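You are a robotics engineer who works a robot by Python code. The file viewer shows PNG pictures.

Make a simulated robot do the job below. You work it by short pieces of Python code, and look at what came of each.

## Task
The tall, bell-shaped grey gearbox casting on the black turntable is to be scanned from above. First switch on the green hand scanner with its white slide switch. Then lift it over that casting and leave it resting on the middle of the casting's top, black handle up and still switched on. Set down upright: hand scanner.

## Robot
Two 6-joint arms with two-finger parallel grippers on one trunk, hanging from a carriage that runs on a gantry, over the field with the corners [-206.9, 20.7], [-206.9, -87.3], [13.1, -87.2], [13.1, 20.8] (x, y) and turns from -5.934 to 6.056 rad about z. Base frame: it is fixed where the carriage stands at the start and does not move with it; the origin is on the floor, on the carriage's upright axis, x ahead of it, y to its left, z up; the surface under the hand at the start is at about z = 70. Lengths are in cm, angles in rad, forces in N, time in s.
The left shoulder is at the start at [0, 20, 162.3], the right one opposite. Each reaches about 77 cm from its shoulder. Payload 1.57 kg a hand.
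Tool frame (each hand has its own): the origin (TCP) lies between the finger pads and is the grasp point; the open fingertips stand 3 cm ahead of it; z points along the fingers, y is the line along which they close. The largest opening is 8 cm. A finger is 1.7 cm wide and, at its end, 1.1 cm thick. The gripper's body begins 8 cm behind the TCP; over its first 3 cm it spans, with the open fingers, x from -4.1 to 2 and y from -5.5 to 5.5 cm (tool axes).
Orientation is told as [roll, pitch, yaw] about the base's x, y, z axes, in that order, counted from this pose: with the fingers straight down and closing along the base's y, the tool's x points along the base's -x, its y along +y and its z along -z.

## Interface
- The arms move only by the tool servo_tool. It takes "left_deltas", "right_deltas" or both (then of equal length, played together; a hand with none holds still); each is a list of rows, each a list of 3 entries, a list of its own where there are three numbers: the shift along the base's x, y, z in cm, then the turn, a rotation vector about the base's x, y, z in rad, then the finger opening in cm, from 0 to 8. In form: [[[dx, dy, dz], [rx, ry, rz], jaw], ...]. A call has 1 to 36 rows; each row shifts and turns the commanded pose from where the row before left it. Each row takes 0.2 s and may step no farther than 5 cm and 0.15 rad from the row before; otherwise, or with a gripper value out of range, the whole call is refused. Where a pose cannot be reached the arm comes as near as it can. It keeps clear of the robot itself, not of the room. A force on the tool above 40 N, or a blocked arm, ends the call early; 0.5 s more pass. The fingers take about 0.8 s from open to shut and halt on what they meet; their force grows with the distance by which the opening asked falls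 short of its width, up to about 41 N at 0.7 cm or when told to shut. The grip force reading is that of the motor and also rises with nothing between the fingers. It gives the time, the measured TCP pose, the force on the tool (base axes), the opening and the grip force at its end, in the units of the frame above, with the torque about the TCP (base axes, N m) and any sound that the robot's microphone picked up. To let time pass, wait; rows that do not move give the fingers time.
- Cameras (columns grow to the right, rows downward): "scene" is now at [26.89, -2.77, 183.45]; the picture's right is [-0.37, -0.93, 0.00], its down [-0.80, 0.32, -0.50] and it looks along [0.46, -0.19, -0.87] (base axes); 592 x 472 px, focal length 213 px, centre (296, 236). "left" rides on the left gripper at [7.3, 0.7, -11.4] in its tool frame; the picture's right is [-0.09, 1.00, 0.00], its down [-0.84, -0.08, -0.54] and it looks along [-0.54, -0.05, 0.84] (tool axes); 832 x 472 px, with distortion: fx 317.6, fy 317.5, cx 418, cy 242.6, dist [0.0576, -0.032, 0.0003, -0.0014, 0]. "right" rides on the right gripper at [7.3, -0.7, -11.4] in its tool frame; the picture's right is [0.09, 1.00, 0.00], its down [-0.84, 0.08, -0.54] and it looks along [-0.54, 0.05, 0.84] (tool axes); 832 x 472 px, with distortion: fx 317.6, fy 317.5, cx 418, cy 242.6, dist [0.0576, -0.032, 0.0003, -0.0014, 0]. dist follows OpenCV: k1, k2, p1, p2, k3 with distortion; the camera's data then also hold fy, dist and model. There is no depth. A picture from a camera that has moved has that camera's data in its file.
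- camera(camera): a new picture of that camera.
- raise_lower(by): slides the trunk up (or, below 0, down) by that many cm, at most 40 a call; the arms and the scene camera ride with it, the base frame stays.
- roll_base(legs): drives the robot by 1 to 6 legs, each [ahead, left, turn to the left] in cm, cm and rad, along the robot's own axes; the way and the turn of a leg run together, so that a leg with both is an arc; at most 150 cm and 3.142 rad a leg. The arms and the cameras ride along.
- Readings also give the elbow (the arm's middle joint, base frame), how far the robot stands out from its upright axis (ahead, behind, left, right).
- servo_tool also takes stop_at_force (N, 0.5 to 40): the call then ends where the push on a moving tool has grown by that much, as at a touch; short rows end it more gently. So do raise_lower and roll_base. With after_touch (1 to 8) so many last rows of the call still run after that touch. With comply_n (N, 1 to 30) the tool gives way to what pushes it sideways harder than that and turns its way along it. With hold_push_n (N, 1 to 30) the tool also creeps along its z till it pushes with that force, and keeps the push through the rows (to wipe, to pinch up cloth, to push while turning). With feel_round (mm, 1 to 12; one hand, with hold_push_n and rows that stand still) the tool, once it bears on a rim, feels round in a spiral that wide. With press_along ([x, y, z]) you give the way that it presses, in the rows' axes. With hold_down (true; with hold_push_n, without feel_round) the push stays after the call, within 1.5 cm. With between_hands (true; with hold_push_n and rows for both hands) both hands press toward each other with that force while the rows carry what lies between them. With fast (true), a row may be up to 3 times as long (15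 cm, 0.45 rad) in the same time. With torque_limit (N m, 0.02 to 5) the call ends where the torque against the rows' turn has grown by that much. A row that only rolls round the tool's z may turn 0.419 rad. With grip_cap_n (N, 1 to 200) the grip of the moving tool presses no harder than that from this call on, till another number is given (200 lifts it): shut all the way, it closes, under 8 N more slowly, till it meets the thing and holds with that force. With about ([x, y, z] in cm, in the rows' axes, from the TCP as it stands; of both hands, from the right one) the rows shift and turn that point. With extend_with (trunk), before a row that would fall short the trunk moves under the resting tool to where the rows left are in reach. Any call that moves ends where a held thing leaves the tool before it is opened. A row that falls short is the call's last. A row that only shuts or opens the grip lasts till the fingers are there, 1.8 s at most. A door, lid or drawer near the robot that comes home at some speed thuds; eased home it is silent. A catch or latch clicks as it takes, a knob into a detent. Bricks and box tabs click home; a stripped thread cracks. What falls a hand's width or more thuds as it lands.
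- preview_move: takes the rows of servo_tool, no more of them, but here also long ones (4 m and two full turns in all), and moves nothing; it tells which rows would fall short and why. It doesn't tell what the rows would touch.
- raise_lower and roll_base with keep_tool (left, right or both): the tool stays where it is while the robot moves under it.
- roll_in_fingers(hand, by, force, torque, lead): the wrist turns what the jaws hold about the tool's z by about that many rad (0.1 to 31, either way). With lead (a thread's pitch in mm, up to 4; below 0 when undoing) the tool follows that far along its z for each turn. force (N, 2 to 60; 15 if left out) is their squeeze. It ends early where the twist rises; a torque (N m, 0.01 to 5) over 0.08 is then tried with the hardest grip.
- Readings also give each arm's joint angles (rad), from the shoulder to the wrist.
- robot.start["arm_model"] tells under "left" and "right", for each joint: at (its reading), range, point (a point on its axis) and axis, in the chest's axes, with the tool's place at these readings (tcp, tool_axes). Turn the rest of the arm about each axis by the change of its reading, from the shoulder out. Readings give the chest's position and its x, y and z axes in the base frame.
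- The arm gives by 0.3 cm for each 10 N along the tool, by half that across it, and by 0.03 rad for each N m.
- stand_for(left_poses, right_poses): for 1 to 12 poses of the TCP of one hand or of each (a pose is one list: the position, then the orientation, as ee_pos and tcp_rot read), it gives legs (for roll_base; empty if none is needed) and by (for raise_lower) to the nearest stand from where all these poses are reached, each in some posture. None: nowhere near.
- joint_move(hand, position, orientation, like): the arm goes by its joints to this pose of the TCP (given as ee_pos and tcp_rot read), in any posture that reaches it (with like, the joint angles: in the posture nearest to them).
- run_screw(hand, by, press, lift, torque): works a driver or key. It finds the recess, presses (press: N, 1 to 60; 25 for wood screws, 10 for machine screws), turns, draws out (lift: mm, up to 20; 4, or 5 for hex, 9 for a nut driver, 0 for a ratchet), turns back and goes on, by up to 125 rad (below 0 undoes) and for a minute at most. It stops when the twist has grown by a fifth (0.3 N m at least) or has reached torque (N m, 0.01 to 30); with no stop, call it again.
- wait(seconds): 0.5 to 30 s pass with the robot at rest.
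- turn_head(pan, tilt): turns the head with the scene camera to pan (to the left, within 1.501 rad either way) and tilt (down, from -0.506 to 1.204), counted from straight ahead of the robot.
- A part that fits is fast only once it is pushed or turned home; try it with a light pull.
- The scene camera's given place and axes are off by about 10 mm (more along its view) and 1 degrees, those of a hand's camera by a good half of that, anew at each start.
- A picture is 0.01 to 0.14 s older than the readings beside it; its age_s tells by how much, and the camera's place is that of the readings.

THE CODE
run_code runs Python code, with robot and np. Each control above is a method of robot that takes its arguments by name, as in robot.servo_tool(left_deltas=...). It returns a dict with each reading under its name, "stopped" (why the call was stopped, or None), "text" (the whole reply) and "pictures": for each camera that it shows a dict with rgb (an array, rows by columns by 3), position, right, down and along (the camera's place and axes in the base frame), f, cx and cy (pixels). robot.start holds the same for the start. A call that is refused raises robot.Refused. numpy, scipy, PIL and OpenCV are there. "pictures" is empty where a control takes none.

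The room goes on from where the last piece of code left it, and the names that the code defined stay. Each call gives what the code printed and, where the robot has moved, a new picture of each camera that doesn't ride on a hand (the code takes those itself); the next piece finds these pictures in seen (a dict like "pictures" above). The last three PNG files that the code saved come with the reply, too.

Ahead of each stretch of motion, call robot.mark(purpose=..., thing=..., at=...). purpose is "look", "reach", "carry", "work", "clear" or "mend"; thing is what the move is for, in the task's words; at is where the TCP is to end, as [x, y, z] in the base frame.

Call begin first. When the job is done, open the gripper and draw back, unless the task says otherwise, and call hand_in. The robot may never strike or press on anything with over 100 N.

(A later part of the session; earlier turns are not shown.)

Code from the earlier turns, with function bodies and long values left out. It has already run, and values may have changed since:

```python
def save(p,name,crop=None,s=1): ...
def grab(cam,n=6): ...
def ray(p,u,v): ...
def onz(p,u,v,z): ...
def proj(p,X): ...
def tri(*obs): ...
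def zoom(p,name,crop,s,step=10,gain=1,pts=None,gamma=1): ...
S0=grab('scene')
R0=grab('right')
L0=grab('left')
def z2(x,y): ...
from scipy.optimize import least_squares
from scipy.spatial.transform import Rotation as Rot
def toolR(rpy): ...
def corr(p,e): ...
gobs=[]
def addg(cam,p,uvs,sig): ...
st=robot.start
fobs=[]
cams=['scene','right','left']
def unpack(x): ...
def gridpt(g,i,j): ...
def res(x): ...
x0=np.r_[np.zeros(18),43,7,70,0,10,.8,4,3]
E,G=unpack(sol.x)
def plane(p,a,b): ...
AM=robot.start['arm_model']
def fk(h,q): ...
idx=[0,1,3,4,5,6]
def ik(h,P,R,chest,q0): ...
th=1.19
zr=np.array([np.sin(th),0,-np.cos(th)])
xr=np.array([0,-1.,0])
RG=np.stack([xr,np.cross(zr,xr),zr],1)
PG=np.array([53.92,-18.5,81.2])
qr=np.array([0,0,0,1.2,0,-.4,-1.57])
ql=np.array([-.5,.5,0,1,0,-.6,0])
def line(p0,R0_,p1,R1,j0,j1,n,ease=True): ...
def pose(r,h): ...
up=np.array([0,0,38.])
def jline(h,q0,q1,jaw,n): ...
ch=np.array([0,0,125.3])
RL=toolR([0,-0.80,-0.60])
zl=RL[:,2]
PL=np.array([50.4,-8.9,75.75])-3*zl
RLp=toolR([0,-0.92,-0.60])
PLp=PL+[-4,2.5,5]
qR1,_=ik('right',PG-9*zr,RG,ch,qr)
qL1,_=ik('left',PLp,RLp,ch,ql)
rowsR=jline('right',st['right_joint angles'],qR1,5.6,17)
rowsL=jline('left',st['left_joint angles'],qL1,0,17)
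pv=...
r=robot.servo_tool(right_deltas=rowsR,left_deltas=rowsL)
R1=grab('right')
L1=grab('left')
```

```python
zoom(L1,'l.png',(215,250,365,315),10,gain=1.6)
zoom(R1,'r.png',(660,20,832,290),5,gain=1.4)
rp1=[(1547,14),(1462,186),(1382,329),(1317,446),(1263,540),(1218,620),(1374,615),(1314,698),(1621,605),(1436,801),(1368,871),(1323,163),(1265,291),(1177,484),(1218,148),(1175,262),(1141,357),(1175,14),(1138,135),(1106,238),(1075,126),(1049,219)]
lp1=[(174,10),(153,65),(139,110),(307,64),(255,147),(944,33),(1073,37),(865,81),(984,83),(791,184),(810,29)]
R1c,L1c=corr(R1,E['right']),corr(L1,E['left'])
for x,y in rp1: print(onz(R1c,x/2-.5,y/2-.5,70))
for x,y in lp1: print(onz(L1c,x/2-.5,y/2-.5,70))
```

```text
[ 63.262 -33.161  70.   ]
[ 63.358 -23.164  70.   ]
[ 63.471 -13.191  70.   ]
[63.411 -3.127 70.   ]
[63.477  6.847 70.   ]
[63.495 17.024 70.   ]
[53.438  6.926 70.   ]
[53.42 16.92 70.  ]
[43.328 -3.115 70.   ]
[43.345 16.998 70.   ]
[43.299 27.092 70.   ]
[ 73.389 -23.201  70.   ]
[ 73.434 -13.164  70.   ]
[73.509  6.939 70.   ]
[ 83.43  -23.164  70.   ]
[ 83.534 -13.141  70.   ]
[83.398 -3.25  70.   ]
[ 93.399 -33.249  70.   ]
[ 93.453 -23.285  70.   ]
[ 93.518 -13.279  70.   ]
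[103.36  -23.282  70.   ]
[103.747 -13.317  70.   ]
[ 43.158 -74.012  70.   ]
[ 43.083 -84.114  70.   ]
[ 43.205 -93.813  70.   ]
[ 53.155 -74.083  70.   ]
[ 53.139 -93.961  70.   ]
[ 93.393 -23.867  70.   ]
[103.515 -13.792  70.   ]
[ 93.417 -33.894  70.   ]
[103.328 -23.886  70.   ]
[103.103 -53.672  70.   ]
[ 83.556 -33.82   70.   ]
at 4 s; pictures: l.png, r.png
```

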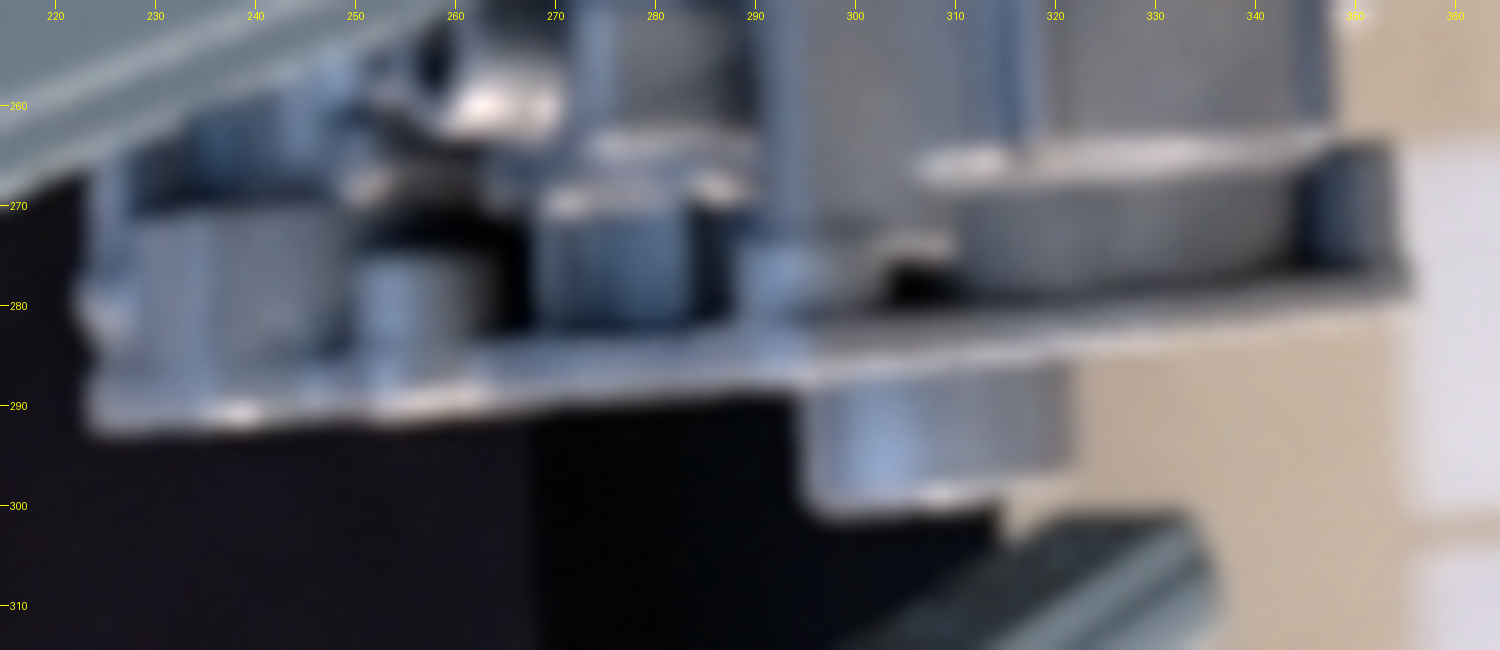

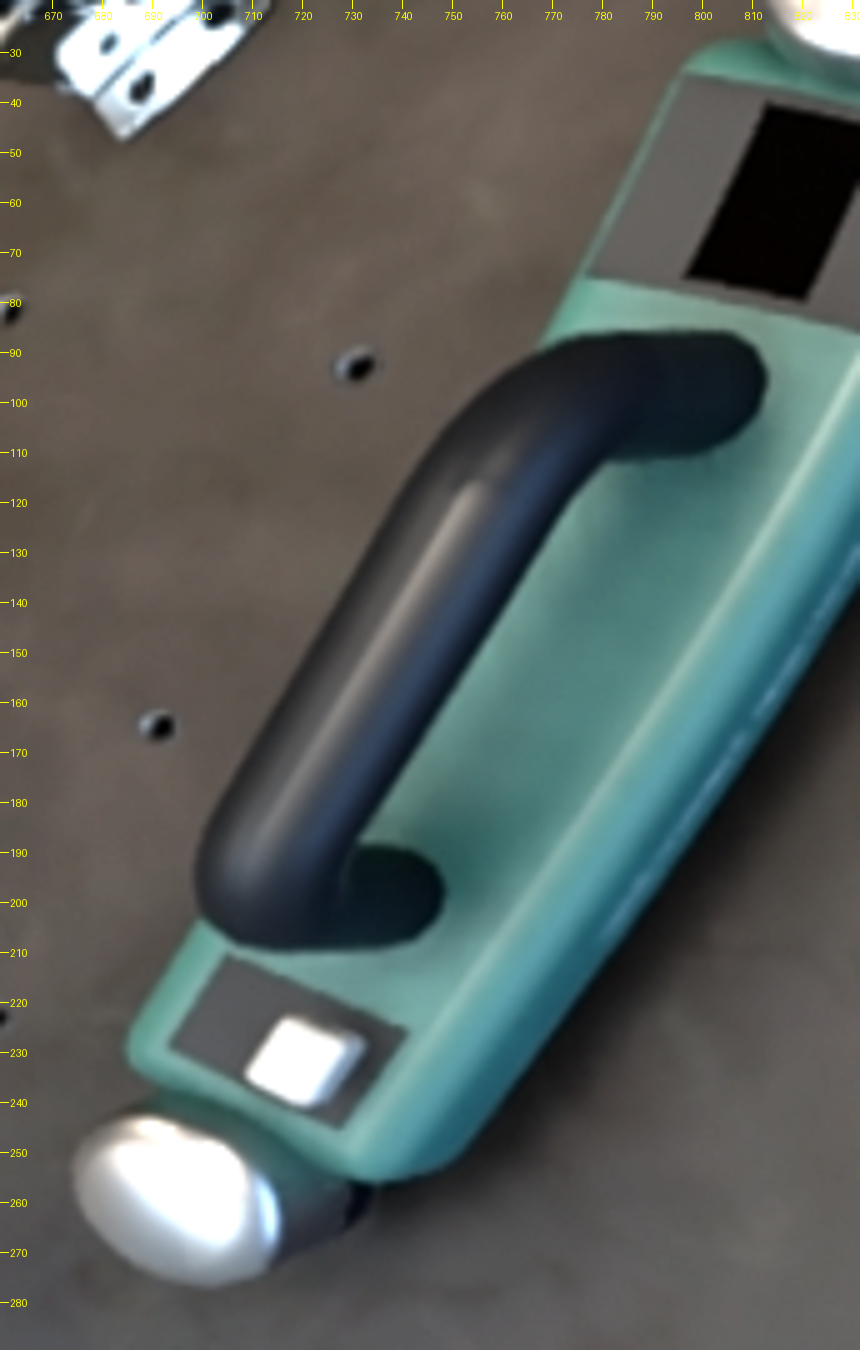

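```python
def addg2(cam,p,uvs,sig):
    pc=corr(p,E[cam])
    for u,v in uvs:
        X=onz(pc,u,v,70); i=round((X[0]-G[0])/G[4]); j=round((X[1]-G[1])/G[4])
        gobs.append((cam,p,u,v,i,j,sig))
addg2('right',R1,[(x/2-.5,y/2-.5) for x,y in rp1],0.5)
addg2('left',L1,[(x/2-.5,y/2-.5) for x,y in lp1],0.5)
def BA():
    global E,G,V
    ids=[]
    for o in gobs:
        if id(o[1]) not in ids: ids.append(id(o[1]))
    grp={k:[o for o in gobs if id(o[1])==k] for k in ids}
    def res(x):
        E,g=unpack(x[:26]);r=[]
        for n,k in enumerate(ids):
            os_=grp[k];cam,p=os_[0][:2];e=x[26+6*n:32+6*n]
            pc=corr(p,E[cam]+e)
            uv=proj(pc,[gridpt(g,o[4],o[5]) for o in os_])
            r+=list(((uv-np.array([o[2:4] for o in os_]))/np.array([o[6] for o in os_])[:,None]).ravel())
            r+=list(e[:3]/0.1)+list(e[3:]/0.003)
        for cam,p,u,v,a,b,t,R in fobs: r+=list((proj(corr(p,E[cam]),t+R@np.array([a*g[5],b*g[6],g[7]]))[0]-[u,v])/1.5)
        for c in cams:
            k=1 if c=='scene' else .55
            r+=list(E[c][:3]/(0.7*k))+list(E[c][3:]/(0.012*k))
        r+=[(g[2]-70)/1,(g[4]-10)/0.05,(g[5]-.8)/.2,(g[6]-4)/.05,(g[7]-3)/.1]
        return np.array(r)
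    s=least_squares(res,np.r_[x0,np.zeros(6*len(ids))],loss='soft_l1')
    E,G=unpack(s.x[:26]);V={k:s.x[26+6*n:32+6*n] for n,k in enumerate(ids)}
    print(E,G,np.std(s.fun));print(np.array(list(V.values())))
def C(p,cam): return corr(p,E[cam]+V.get(id(p),np.zeros(6)))
BA()
S,Rr,Ll,R1c,L1c=C(S0,'scene'),C(R0,'right'),C(L0,'left'),C(R1,'right'),C(L1,'left')
print('hub',tri((S,380,162.8),(L1c,308.4,299.3)))
print('corner',tri((S,418.3,181.2),(L1c,223.3,292.5)),tri((S,353,162.3),(L1c,355.5,279.8)))
print('knob',tri((Ll,256.3,214.2),(R1c,718.8,231.7),(S,285.3,297.3)))
for a,b in zip([(244,205),(262,203.8),(274,218),(256.5,219.3)],[(741.3,225.5),(728,245.2),(693,228.8),(705.3,210.2)]): print('slot',tri((Ll,*a),(R1c,*b)))
print([onz(R1c,u,v,75.9).round(2) for u,v in [(729,227.5),(721,241.3),(708.3,235),(717,222.3)]])
pl=[plane(Rr,(470,277),(518,280)),plane(Rr,(470,297.3),(525,299.5)),plane(Ll,(172,242.6),(210,240.3)),plane(Ll,(175,258.5),(210,256.3)),plane(R1c,(736,121),(707,171)),plane(R1c,(770,126),(735,182))]
for y in (-21,-16):
    f=lambda q:[abs(n@np.array([q[0],y,q[1]])-d)-q[2] for n,d in pl]
    s=least_squares(f,[54,81,1.2]);print(y,s.x,s.fun)
print('dome left',tri((Ll,290.5,210),(S,275.6,300),(R1c,695,259.5)),'right',tri((Rr,377.5,252),(S,329.4,277.8)))
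print('feet',onz(R1c,800,98,74.9),onz(R1c,737,199,74.9))
for u,v in [(418.3,181.2),(353,162.3),(372.5,186.5),(380,143.5),(409,185.5)]: print(onz(S,u,v,120.4))
```

```text
{'scene': array([ 1.099,  0.033, -0.633, -0.002,  0.001,  0.012]), 'right': array([-0.268,  0.403, -0.811,  0.006, -0.006, -0.001]), 'left': array([-0.265,  0.255, -0.073, -0.002,  0.   , -0.001])} [43.058  6.524 70.085 -0.001  9.99   0.81   4.065  2.976] 0.5539214320590661
[[ 0.012  0.001 -0.01  -0.     0.     0.001]
 [-0.017  0.132 -0.073 -0.    -0.002 -0.   ]
 [ 0.03   0.007 -0.021 -0.001  0.001 -0.001]
 [ 0.058 -0.006  0.008  0.     0.001  0.   ]
 [-0.01  -0.093  0.002  0.002 -0.     0.001]]
hub (array([ 74.85, -59.09, 126.05]), [0.01, 0.01])
corner (array([ 62.8 , -69.81, 123.03]), [0.16, 0.16]) (array([ 82.28, -52.18, 122.72]), [0.03, 0.03])
knob (array([53.09, -8.3 , 76.15]), [0.09, 0.03, 0.07])
slot (array([51.85, -9.78, 75.08]), [0.02, 0.02])
slot (array([51.82, -6.86, 75.1 ]), [0.06, 0.06])
slot (array([56.1 , -6.89, 75.16]), [0.03, 0.03])
slot (array([55.99, -9.85, 75.25]), [0.06, 0.06])
[array([52.5 , -9.23, 75.9 ]), array([52.36, -7.25, 75.9 ]), array([53.92, -7.27, 75.9 ]), array([53.9 , -9.21, 75.9 ])]
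-21 [53.995 81.36   1.311] [-0.015 -0.076 -0.049 -0.019  0.096  0.063]
-16 [53.901 81.437  1.285] [ 0.059 -0.21  -0.083  0.048  0.169  0.018]
dome left (array([53.93, -3.23, 75.21]), [0.16, 0.18, 0.08]) right (array([ 53.81, -33.65,  75.35]), [0.06, 0.06])
feet [ 53.842 -24.414  74.9  ] [ 53.859 -12.444  74.9  ]
[ 64.551 -72.633 120.4  ]
[ 84.372 -54.027 120.4  ]
[ 69.287 -54.115 120.4  ]
[ 90.373 -71.693 120.4  ]
[ 64.103 -67.742 120.4  ]
at 4 s; pictures: none, as the robot has not moved
```

```python
r=robot.raise_lower(by=-37);print(r['text'])
r2=r
S2=grab('scene');R2=grab('right');L2=grab('left')
save(R2,'r.png',s=2);save(L2,'l.png',s=2)
```

```text
time: 9.2
left_ee_pos: [44.5, -5.33, 82.84]
left_tcp_rot: [0.007, -0.922, -0.604]
left_contact_force: [0.1, 0.2, -0.6]
left_torque: [0.01, -0.01, -0.01]
left_opening: 0.01
left_finger_force: 31.4
left_joint angles: [-0.475, 0.215, 0.0, 1.503, 0.131, -0.805, -0.168]
left_elbow: [8.23, 15.38, 96.31]
right_ee_pos: [45.82, -18.55, 84.62]
right_tcp_rot: [-1.186, 0.0, 1.57]
right_contact_force: [-0.3, 0.8, -0.2]
right_torque: [-0.04, 0.02, -0.02]
right_opening: 5.62
right_finger_force: 0.0
right_joint angles: [-0.056, -0.068, 0.0, 1.705, -0.12, -0.454, -1.44]
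right_elbow: [1.23, -19.9, 94.83]
trunk travel left (down, up): [-25.2, 38.4]
robot x, y, heading: [0.45, 0.06, 0.002]
stands out: [50.0, 9.4, 28.5, 28.3]
chest position: [-0.02, 0.13, 125.22]
chest axes: [[1.0, 0.0, 0.0], [0.0, 1.0, 0.0], [0.0, 0.0, 1.0]]
head pan, tilt: [-0.382, 1.045]
at 9 s; pictures: scene, r.png, l.png
```

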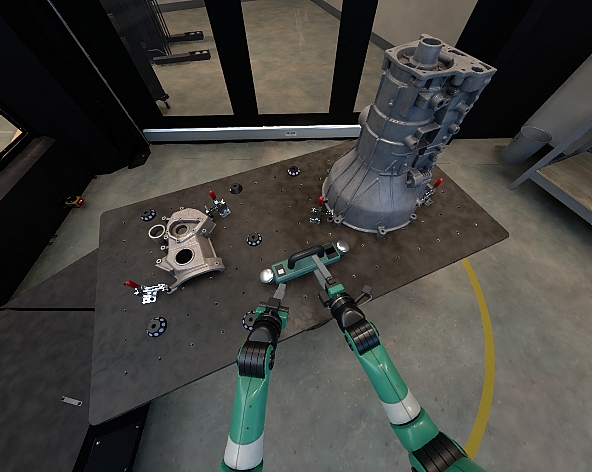

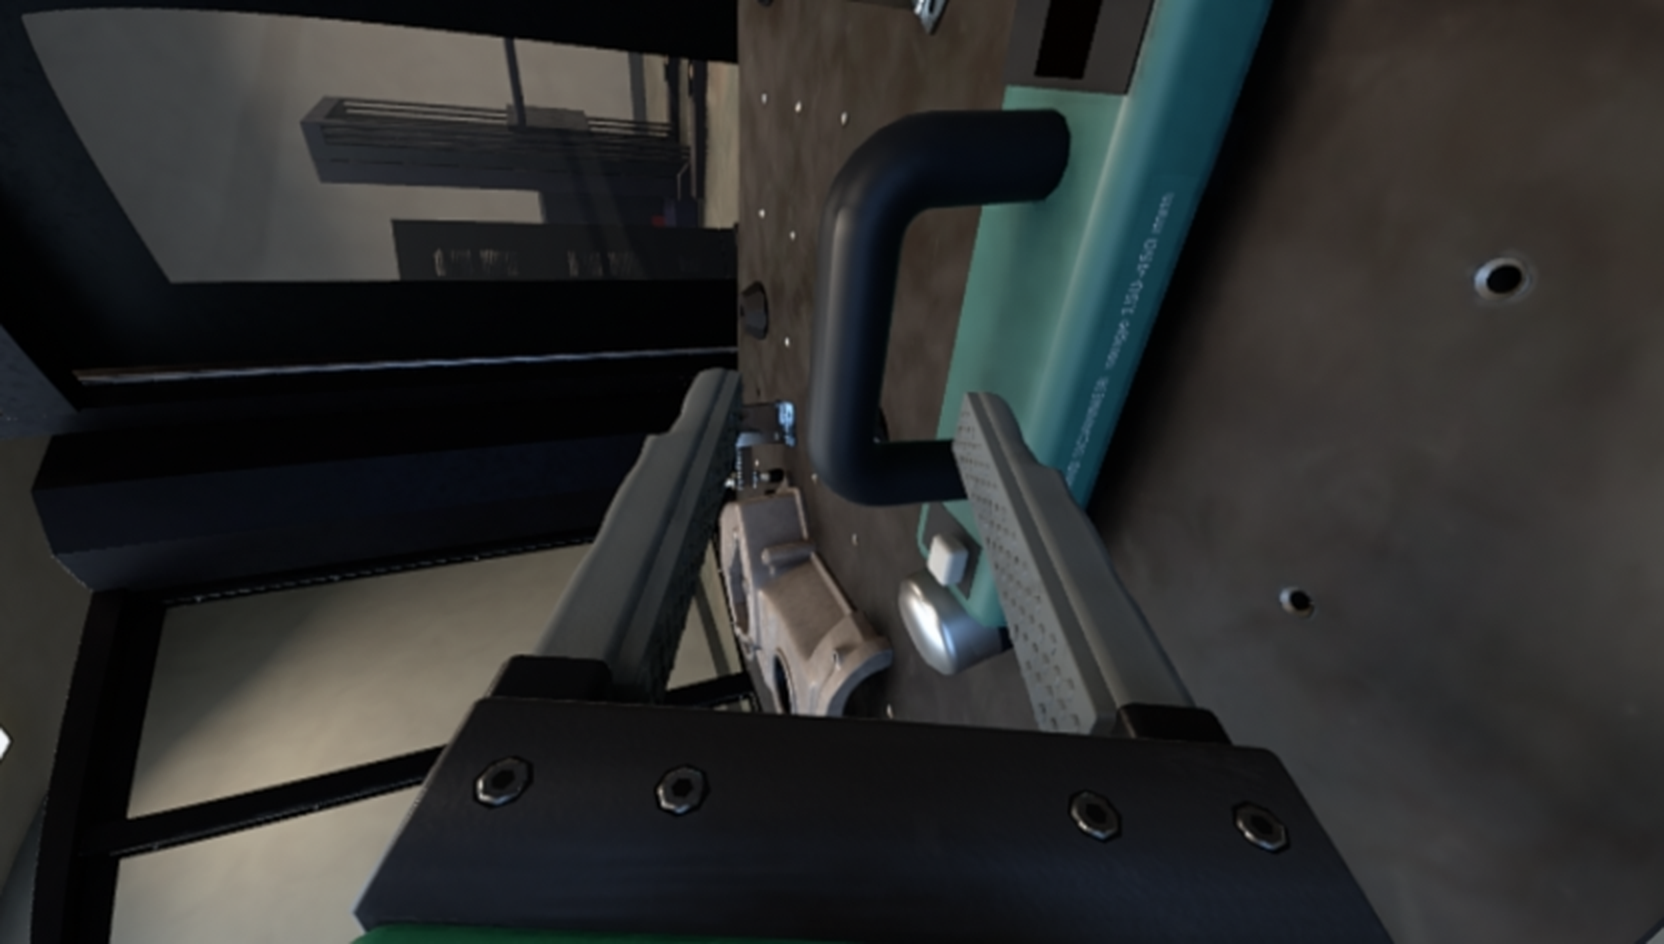

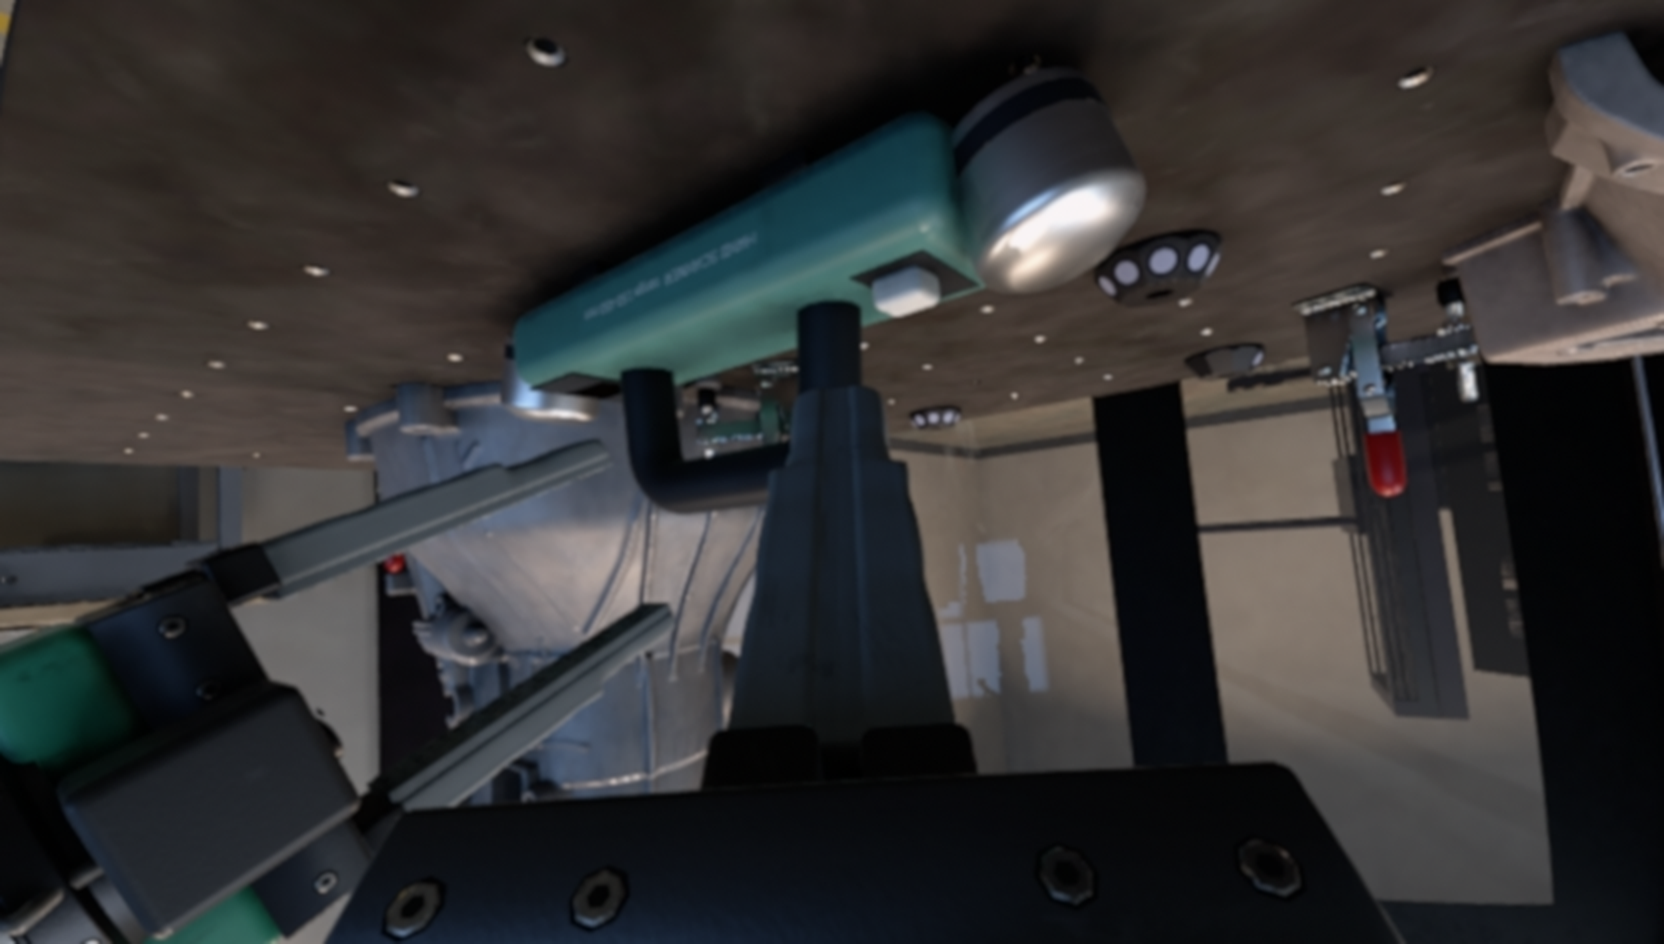

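```python
addg2('right',R2,[(x/2-.5,y/2-.5) for x,y in [(1503,279),(1297,601),(844,118),(798,106),(764,98),(762,213),(792,235),(787,342),(854,540)]],0.6)
addg2('left',L2,[(x/2-.5,y/2-.5) for x,y in [(546,51),(403,187),(316,270),(258,324),(216,364),(187,394),(455,357),(1414,77),(1393,188),(1378,253),(987,309),(1040,339),(1206,331),(927,367)]],0.6)
print([o[4:6] for o in gobs[-23:]])
BA()
R2c,L2c=C(R2,'right'),C(L2,'left')
slot=[[51.85,-9.8,75.1],[51.85,-6.87,75.1],[56.05,-6.87,75.1],[56.05,-9.8,75.1]]
knob=[[x,y,76.1] for x in (52.3,53.9) for y in (-9.3,-7.35)]
bar=[[53.92+1.28*np.cos(a),y,81.38+1.28*np.sin(a)] for y in (-21,-18.45,-16) for a in np.linspace(0,6.28,24)]
zoom(R2c,'r.png',(340,20,640,350),4,pts=proj(R2c,slot+knob+bar),gain=1.5)
t,R=pose(r2,'right');tips=[t+R@[a*.8,b*2.81,3] for a in (-1,1) for b in (-1,1)]
t,R=pose(r2,'left');tips+=[t+R@[a*.8,b*1.1,3] for a in (-1,1) for b in (-1,0,1)]
zoom(L2c,'l.png',(240,40,590,330),4,pts=proj(L2c,slot+knob+bar+tips),gain=1.5)
S2c=C(S2,'scene')
hub=[[74.85+2.65*np.cos(a),-59.1+2.65*np.sin(a),126.05] for a in np.linspace(0,6.28,16)]
zoom(S2c,'s.png',(375,20,505,100),10,pts=proj(S2c,hub))
```

```text
[(0, -3), (0, -2), (4, -3), (5, -3), (6, -3), (6, -2), (5, -2), (5, -1), (3, 0), (0, -2), (0, -3), (0, -4), (0, -5), (0, -6), (0, -7), (1, -5), (2, 0), (3, 0), (4, 0), (3, -2), (4, -2), (5, -1), (4, -3)]
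{'scene': array([ 1.09 ,  0.088, -0.578, -0.002,  0.001,  0.013]), 'right': array([-0.276,  0.368, -0.796,  0.005, -0.006, -0.001]), 'left': array([-0.279,  0.217, -0.048, -0.003,  0.001, -0.001])} [43.018  6.536 70.049 -0.001  9.986  0.812  4.068  3.017] 0.5439281761278424
[[ 0.012  0.002 -0.009 -0.     0.     0.001]
 [ 0.024  0.1   -0.068  0.    -0.002  0.   ]
 [ 0.044 -0.006 -0.043 -0.     0.    -0.001]
 [ 0.091  0.017  0.003  0.001  0.002  0.001]
 [-0.011 -0.086 -0.022  0.003 -0.002  0.001]
 [-0.098 -0.071 -0.005 -0.    -0.    -0.001]
 [-0.019 -0.042  0.045 -0.001  0.002  0.   ]]
at 9 s; pictures: r.png, l.png, s.png
```

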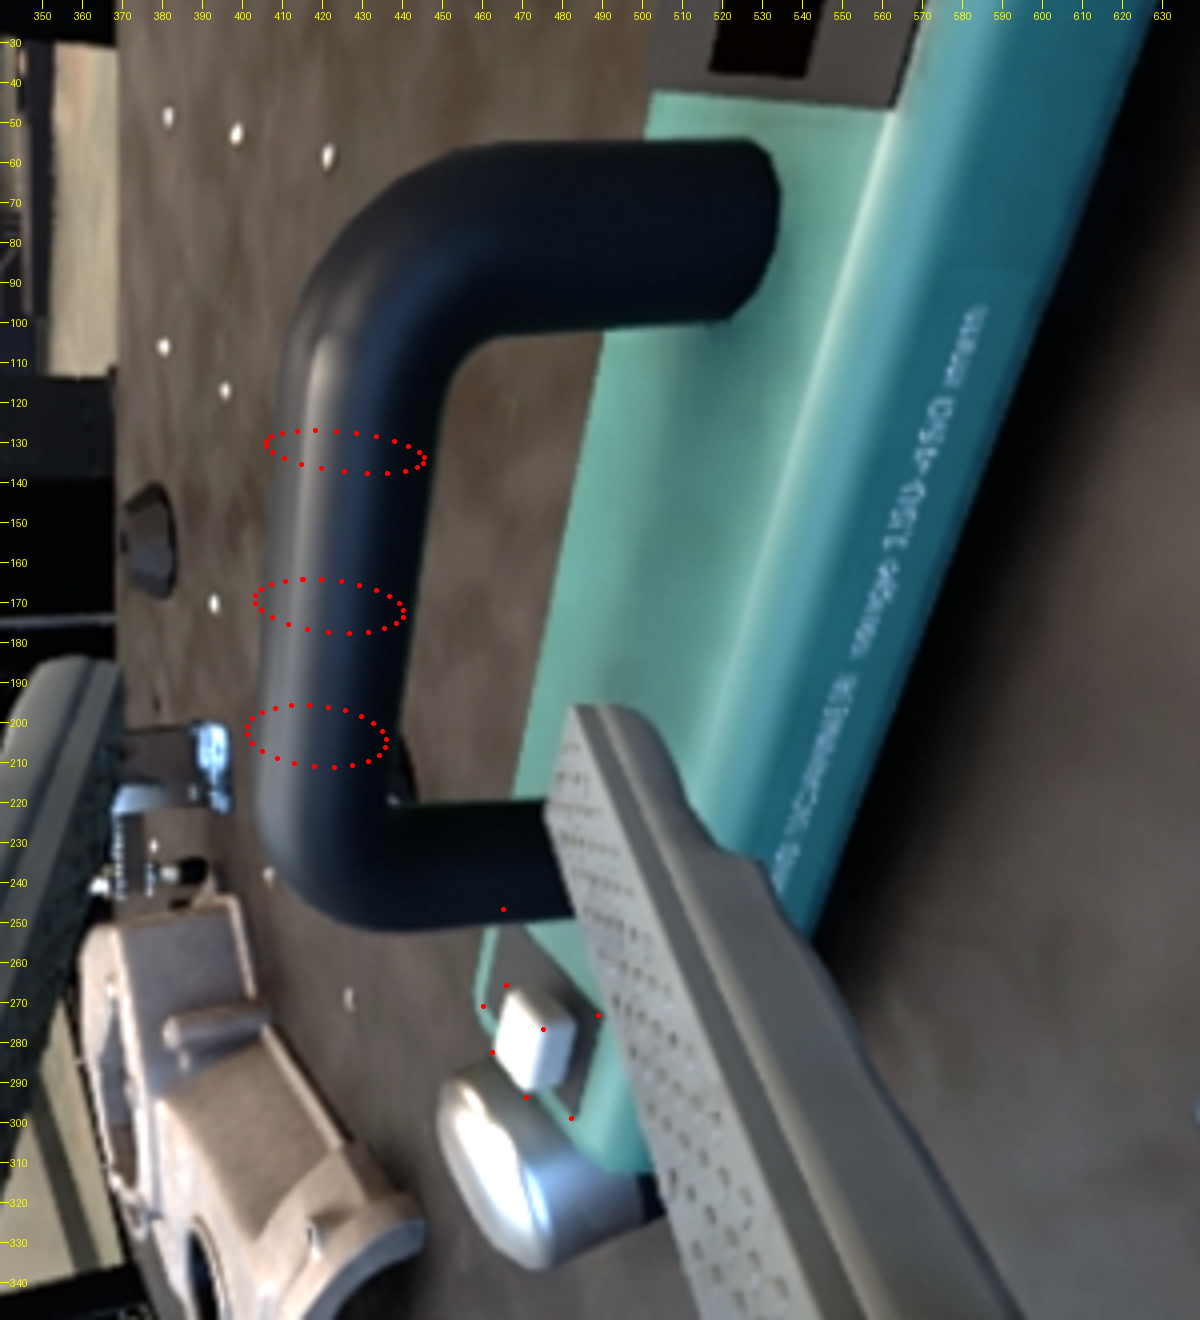

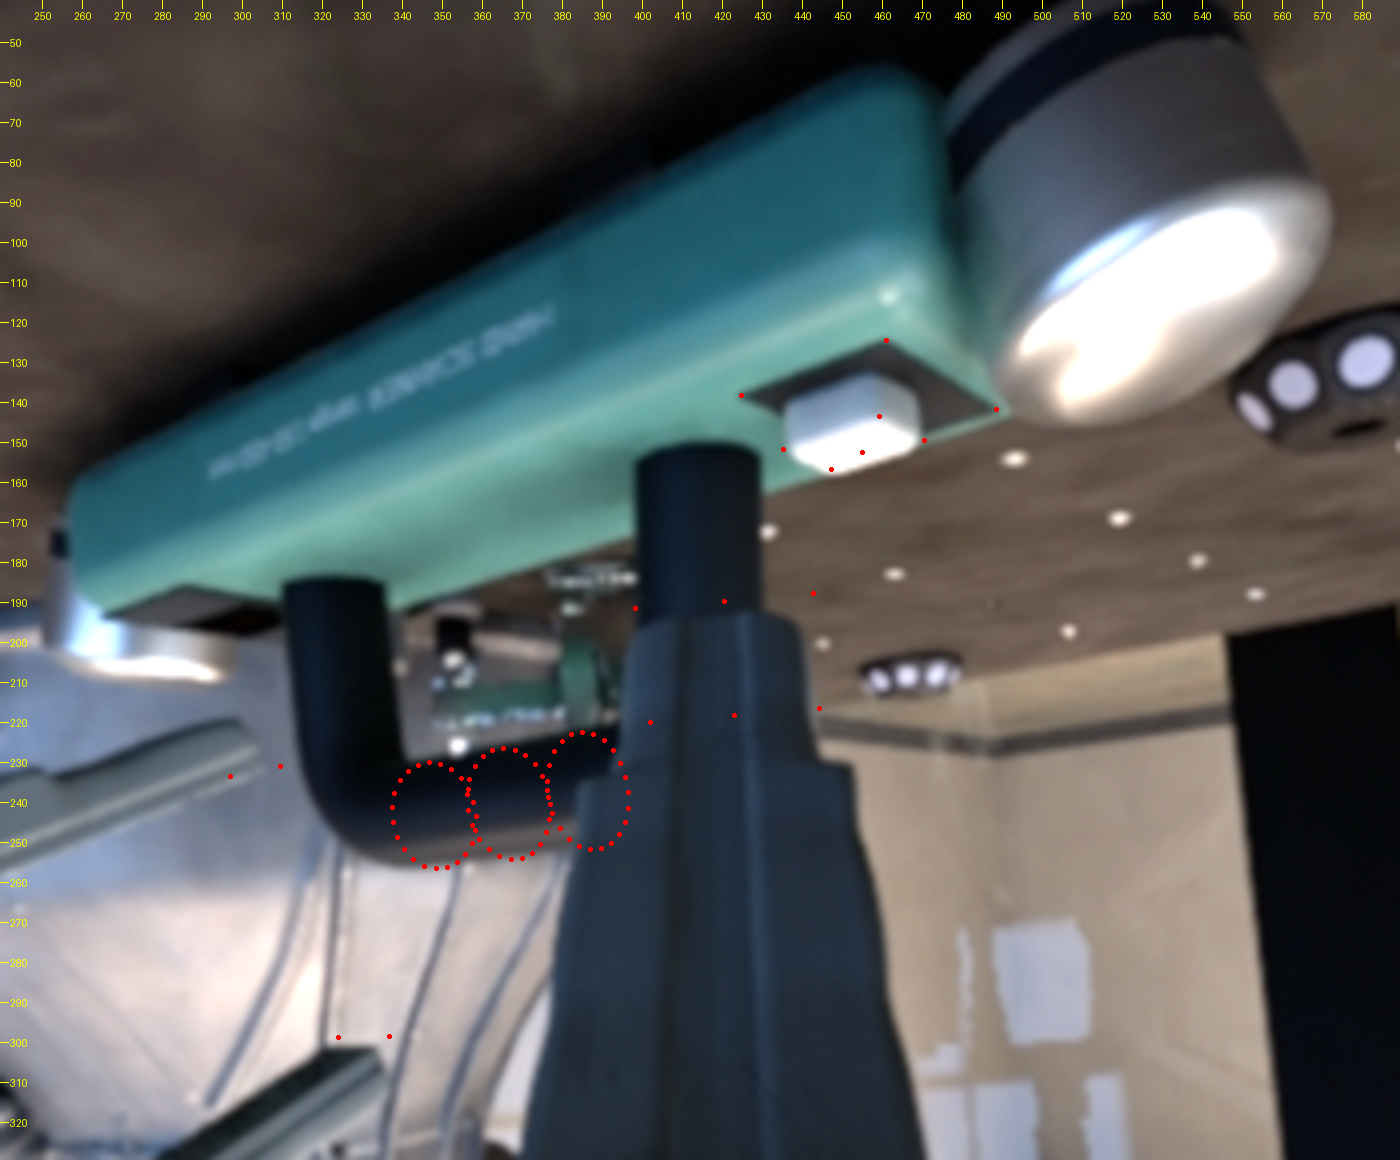

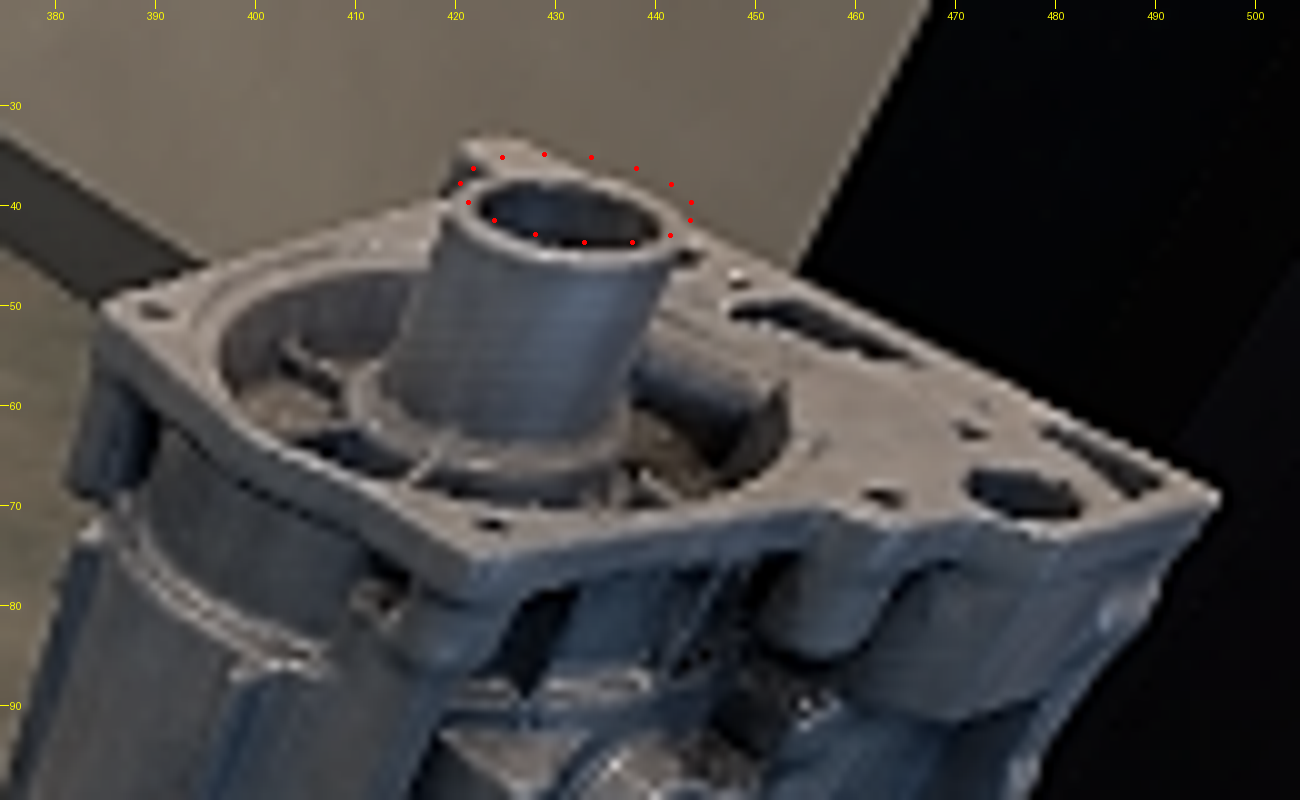

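```python
L2b=grab('left',12);R2b=grab('right',12)
zoom(L2b,'l.png',(235,10,585,220),4,gain=2.2,gamma=.6)
zoom(R2b,'r.png',(480,0,700,340),4,gain=2.2,gamma=.6)
for u,v in [(372,85),(398,72),(403,80),(285,137),(298,129),(517,30)]: print(onz(L2c,u,v,70.05))
```

```text
[ 50.859 -13.591  70.05 ]
[ 51.022 -11.11   70.05 ]
[ 52.014 -11.471  70.05 ]
[ 51.241 -26.34   70.05 ]
[ 51.131 -23.889  70.05 ]
[53.015 -3.111 70.05 ]
at 9 s; pictures: l.png, r.png
```

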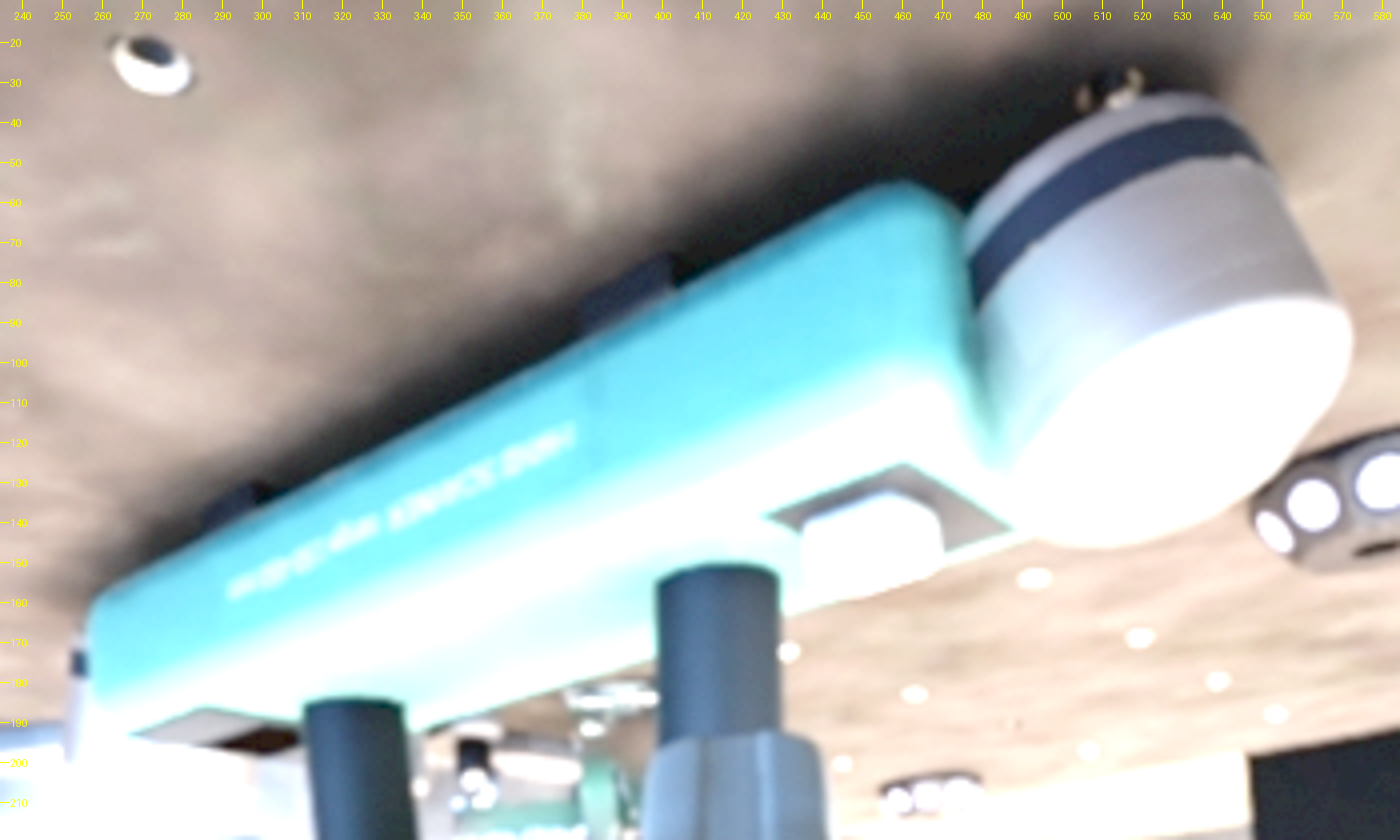

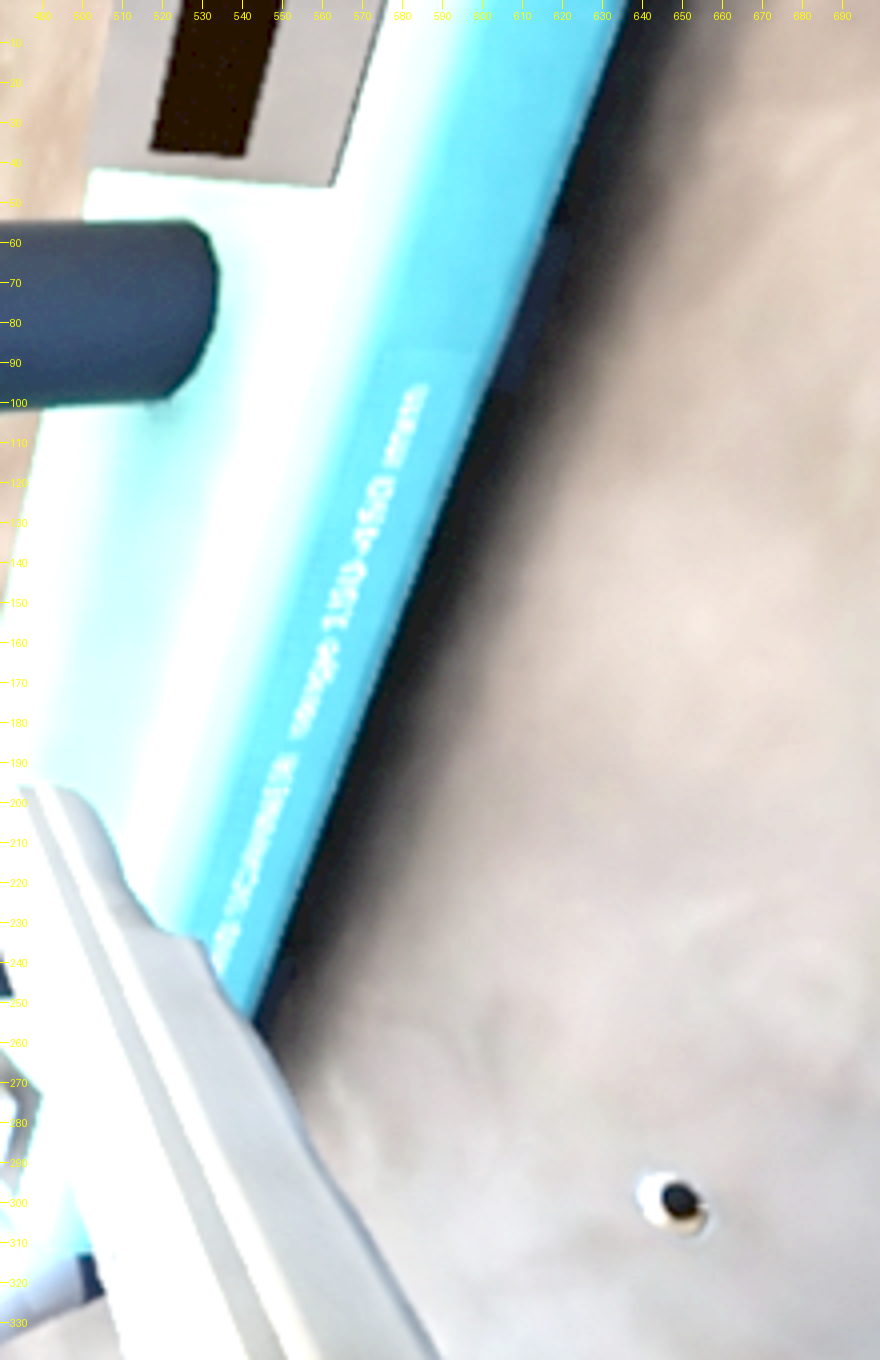

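```python
PG=np.array([53.9,-18.45,81.22]);PL=np.array([50.6,-8.7,75.8])-3*zl
robot.mark(purpose="reach",thing="hand scanner's black handle and white slide switch",at=list(map(float,PG)))
rowsR=line(*pose(r2,'right'),PG,RG,5.6,5.6,8)+[[[0,0,0],[0,0,0],5.6],[[0,0,0],[0,0,0],0.0]]
rowsL=line(*pose(r2,'left'),PL,RL,0,0,9)+[[[0,0,0],[0,0,0],0.0]]
pv=robot.preview_move(right_deltas=rowsR,left_deltas=rowsL);print(pv['text'])
if 'every row' in pv['text']:
    r=robot.servo_tool(right_deltas=rowsR,left_deltas=rowsL);print(r['text'])
    r3=r
    R3=grab('right');L3=grab('left')
    save(R3,'r.png',s=2);save(L3,'l.png',s=2)
```

```text
every row is in reach
time: 12.5
left_ee_pos: [48.97, -7.43, 77.82]
left_tcp_rot: [-0.007, -0.8, -0.595]
left_contact_force: [0.4, 0.0, 0.0]
left_torque: [0.02, -0.01, -0.02]
left_opening: 0.01
left_finger_force: 32.2
left_joint angles: [-0.473, 0.492, 0.0, 0.934, 0.161, -0.639, -0.215]
left_elbow: [15.09, 12.27, 100.26]
right_ee_pos: [53.83, -18.28, 81.21]
right_tcp_rot: [-1.202, 0.002, 1.571]
right_contact_force: [-0.4, 1.1, 3.2]
right_torque: [0.0, -0.28, 0.17]
right_opening: 2.62
right_finger_force: 41.1
right_joint angles: [-0.047, 0.236, 0.0, 1.166, -0.222, -0.206, -1.337]
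right_elbow: [9.97, -19.53, 96.7]
left joints allow a turn about the tool's z of: [2.793, -3.142]
right joints allow a turn about the tool's z of: [4.363, -1.745]
trunk travel left (down, up): [-25.2, 38.4]
robot x, y, heading: [0.45, 0.06, 0.002]
stands out: [57.6, 9.4, 28.4, 28.1]
chest position: [0.01, 0.12, 125.23]
chest axes: [[1.0, 0.0, 0.0003], [0.0, 1.0, -0.0001], [-0.0003, 0.0001, 1.0]]
head pan, tilt: [-0.382, 1.045]
at 12 s; pictures: scene, r.png, l.png
```

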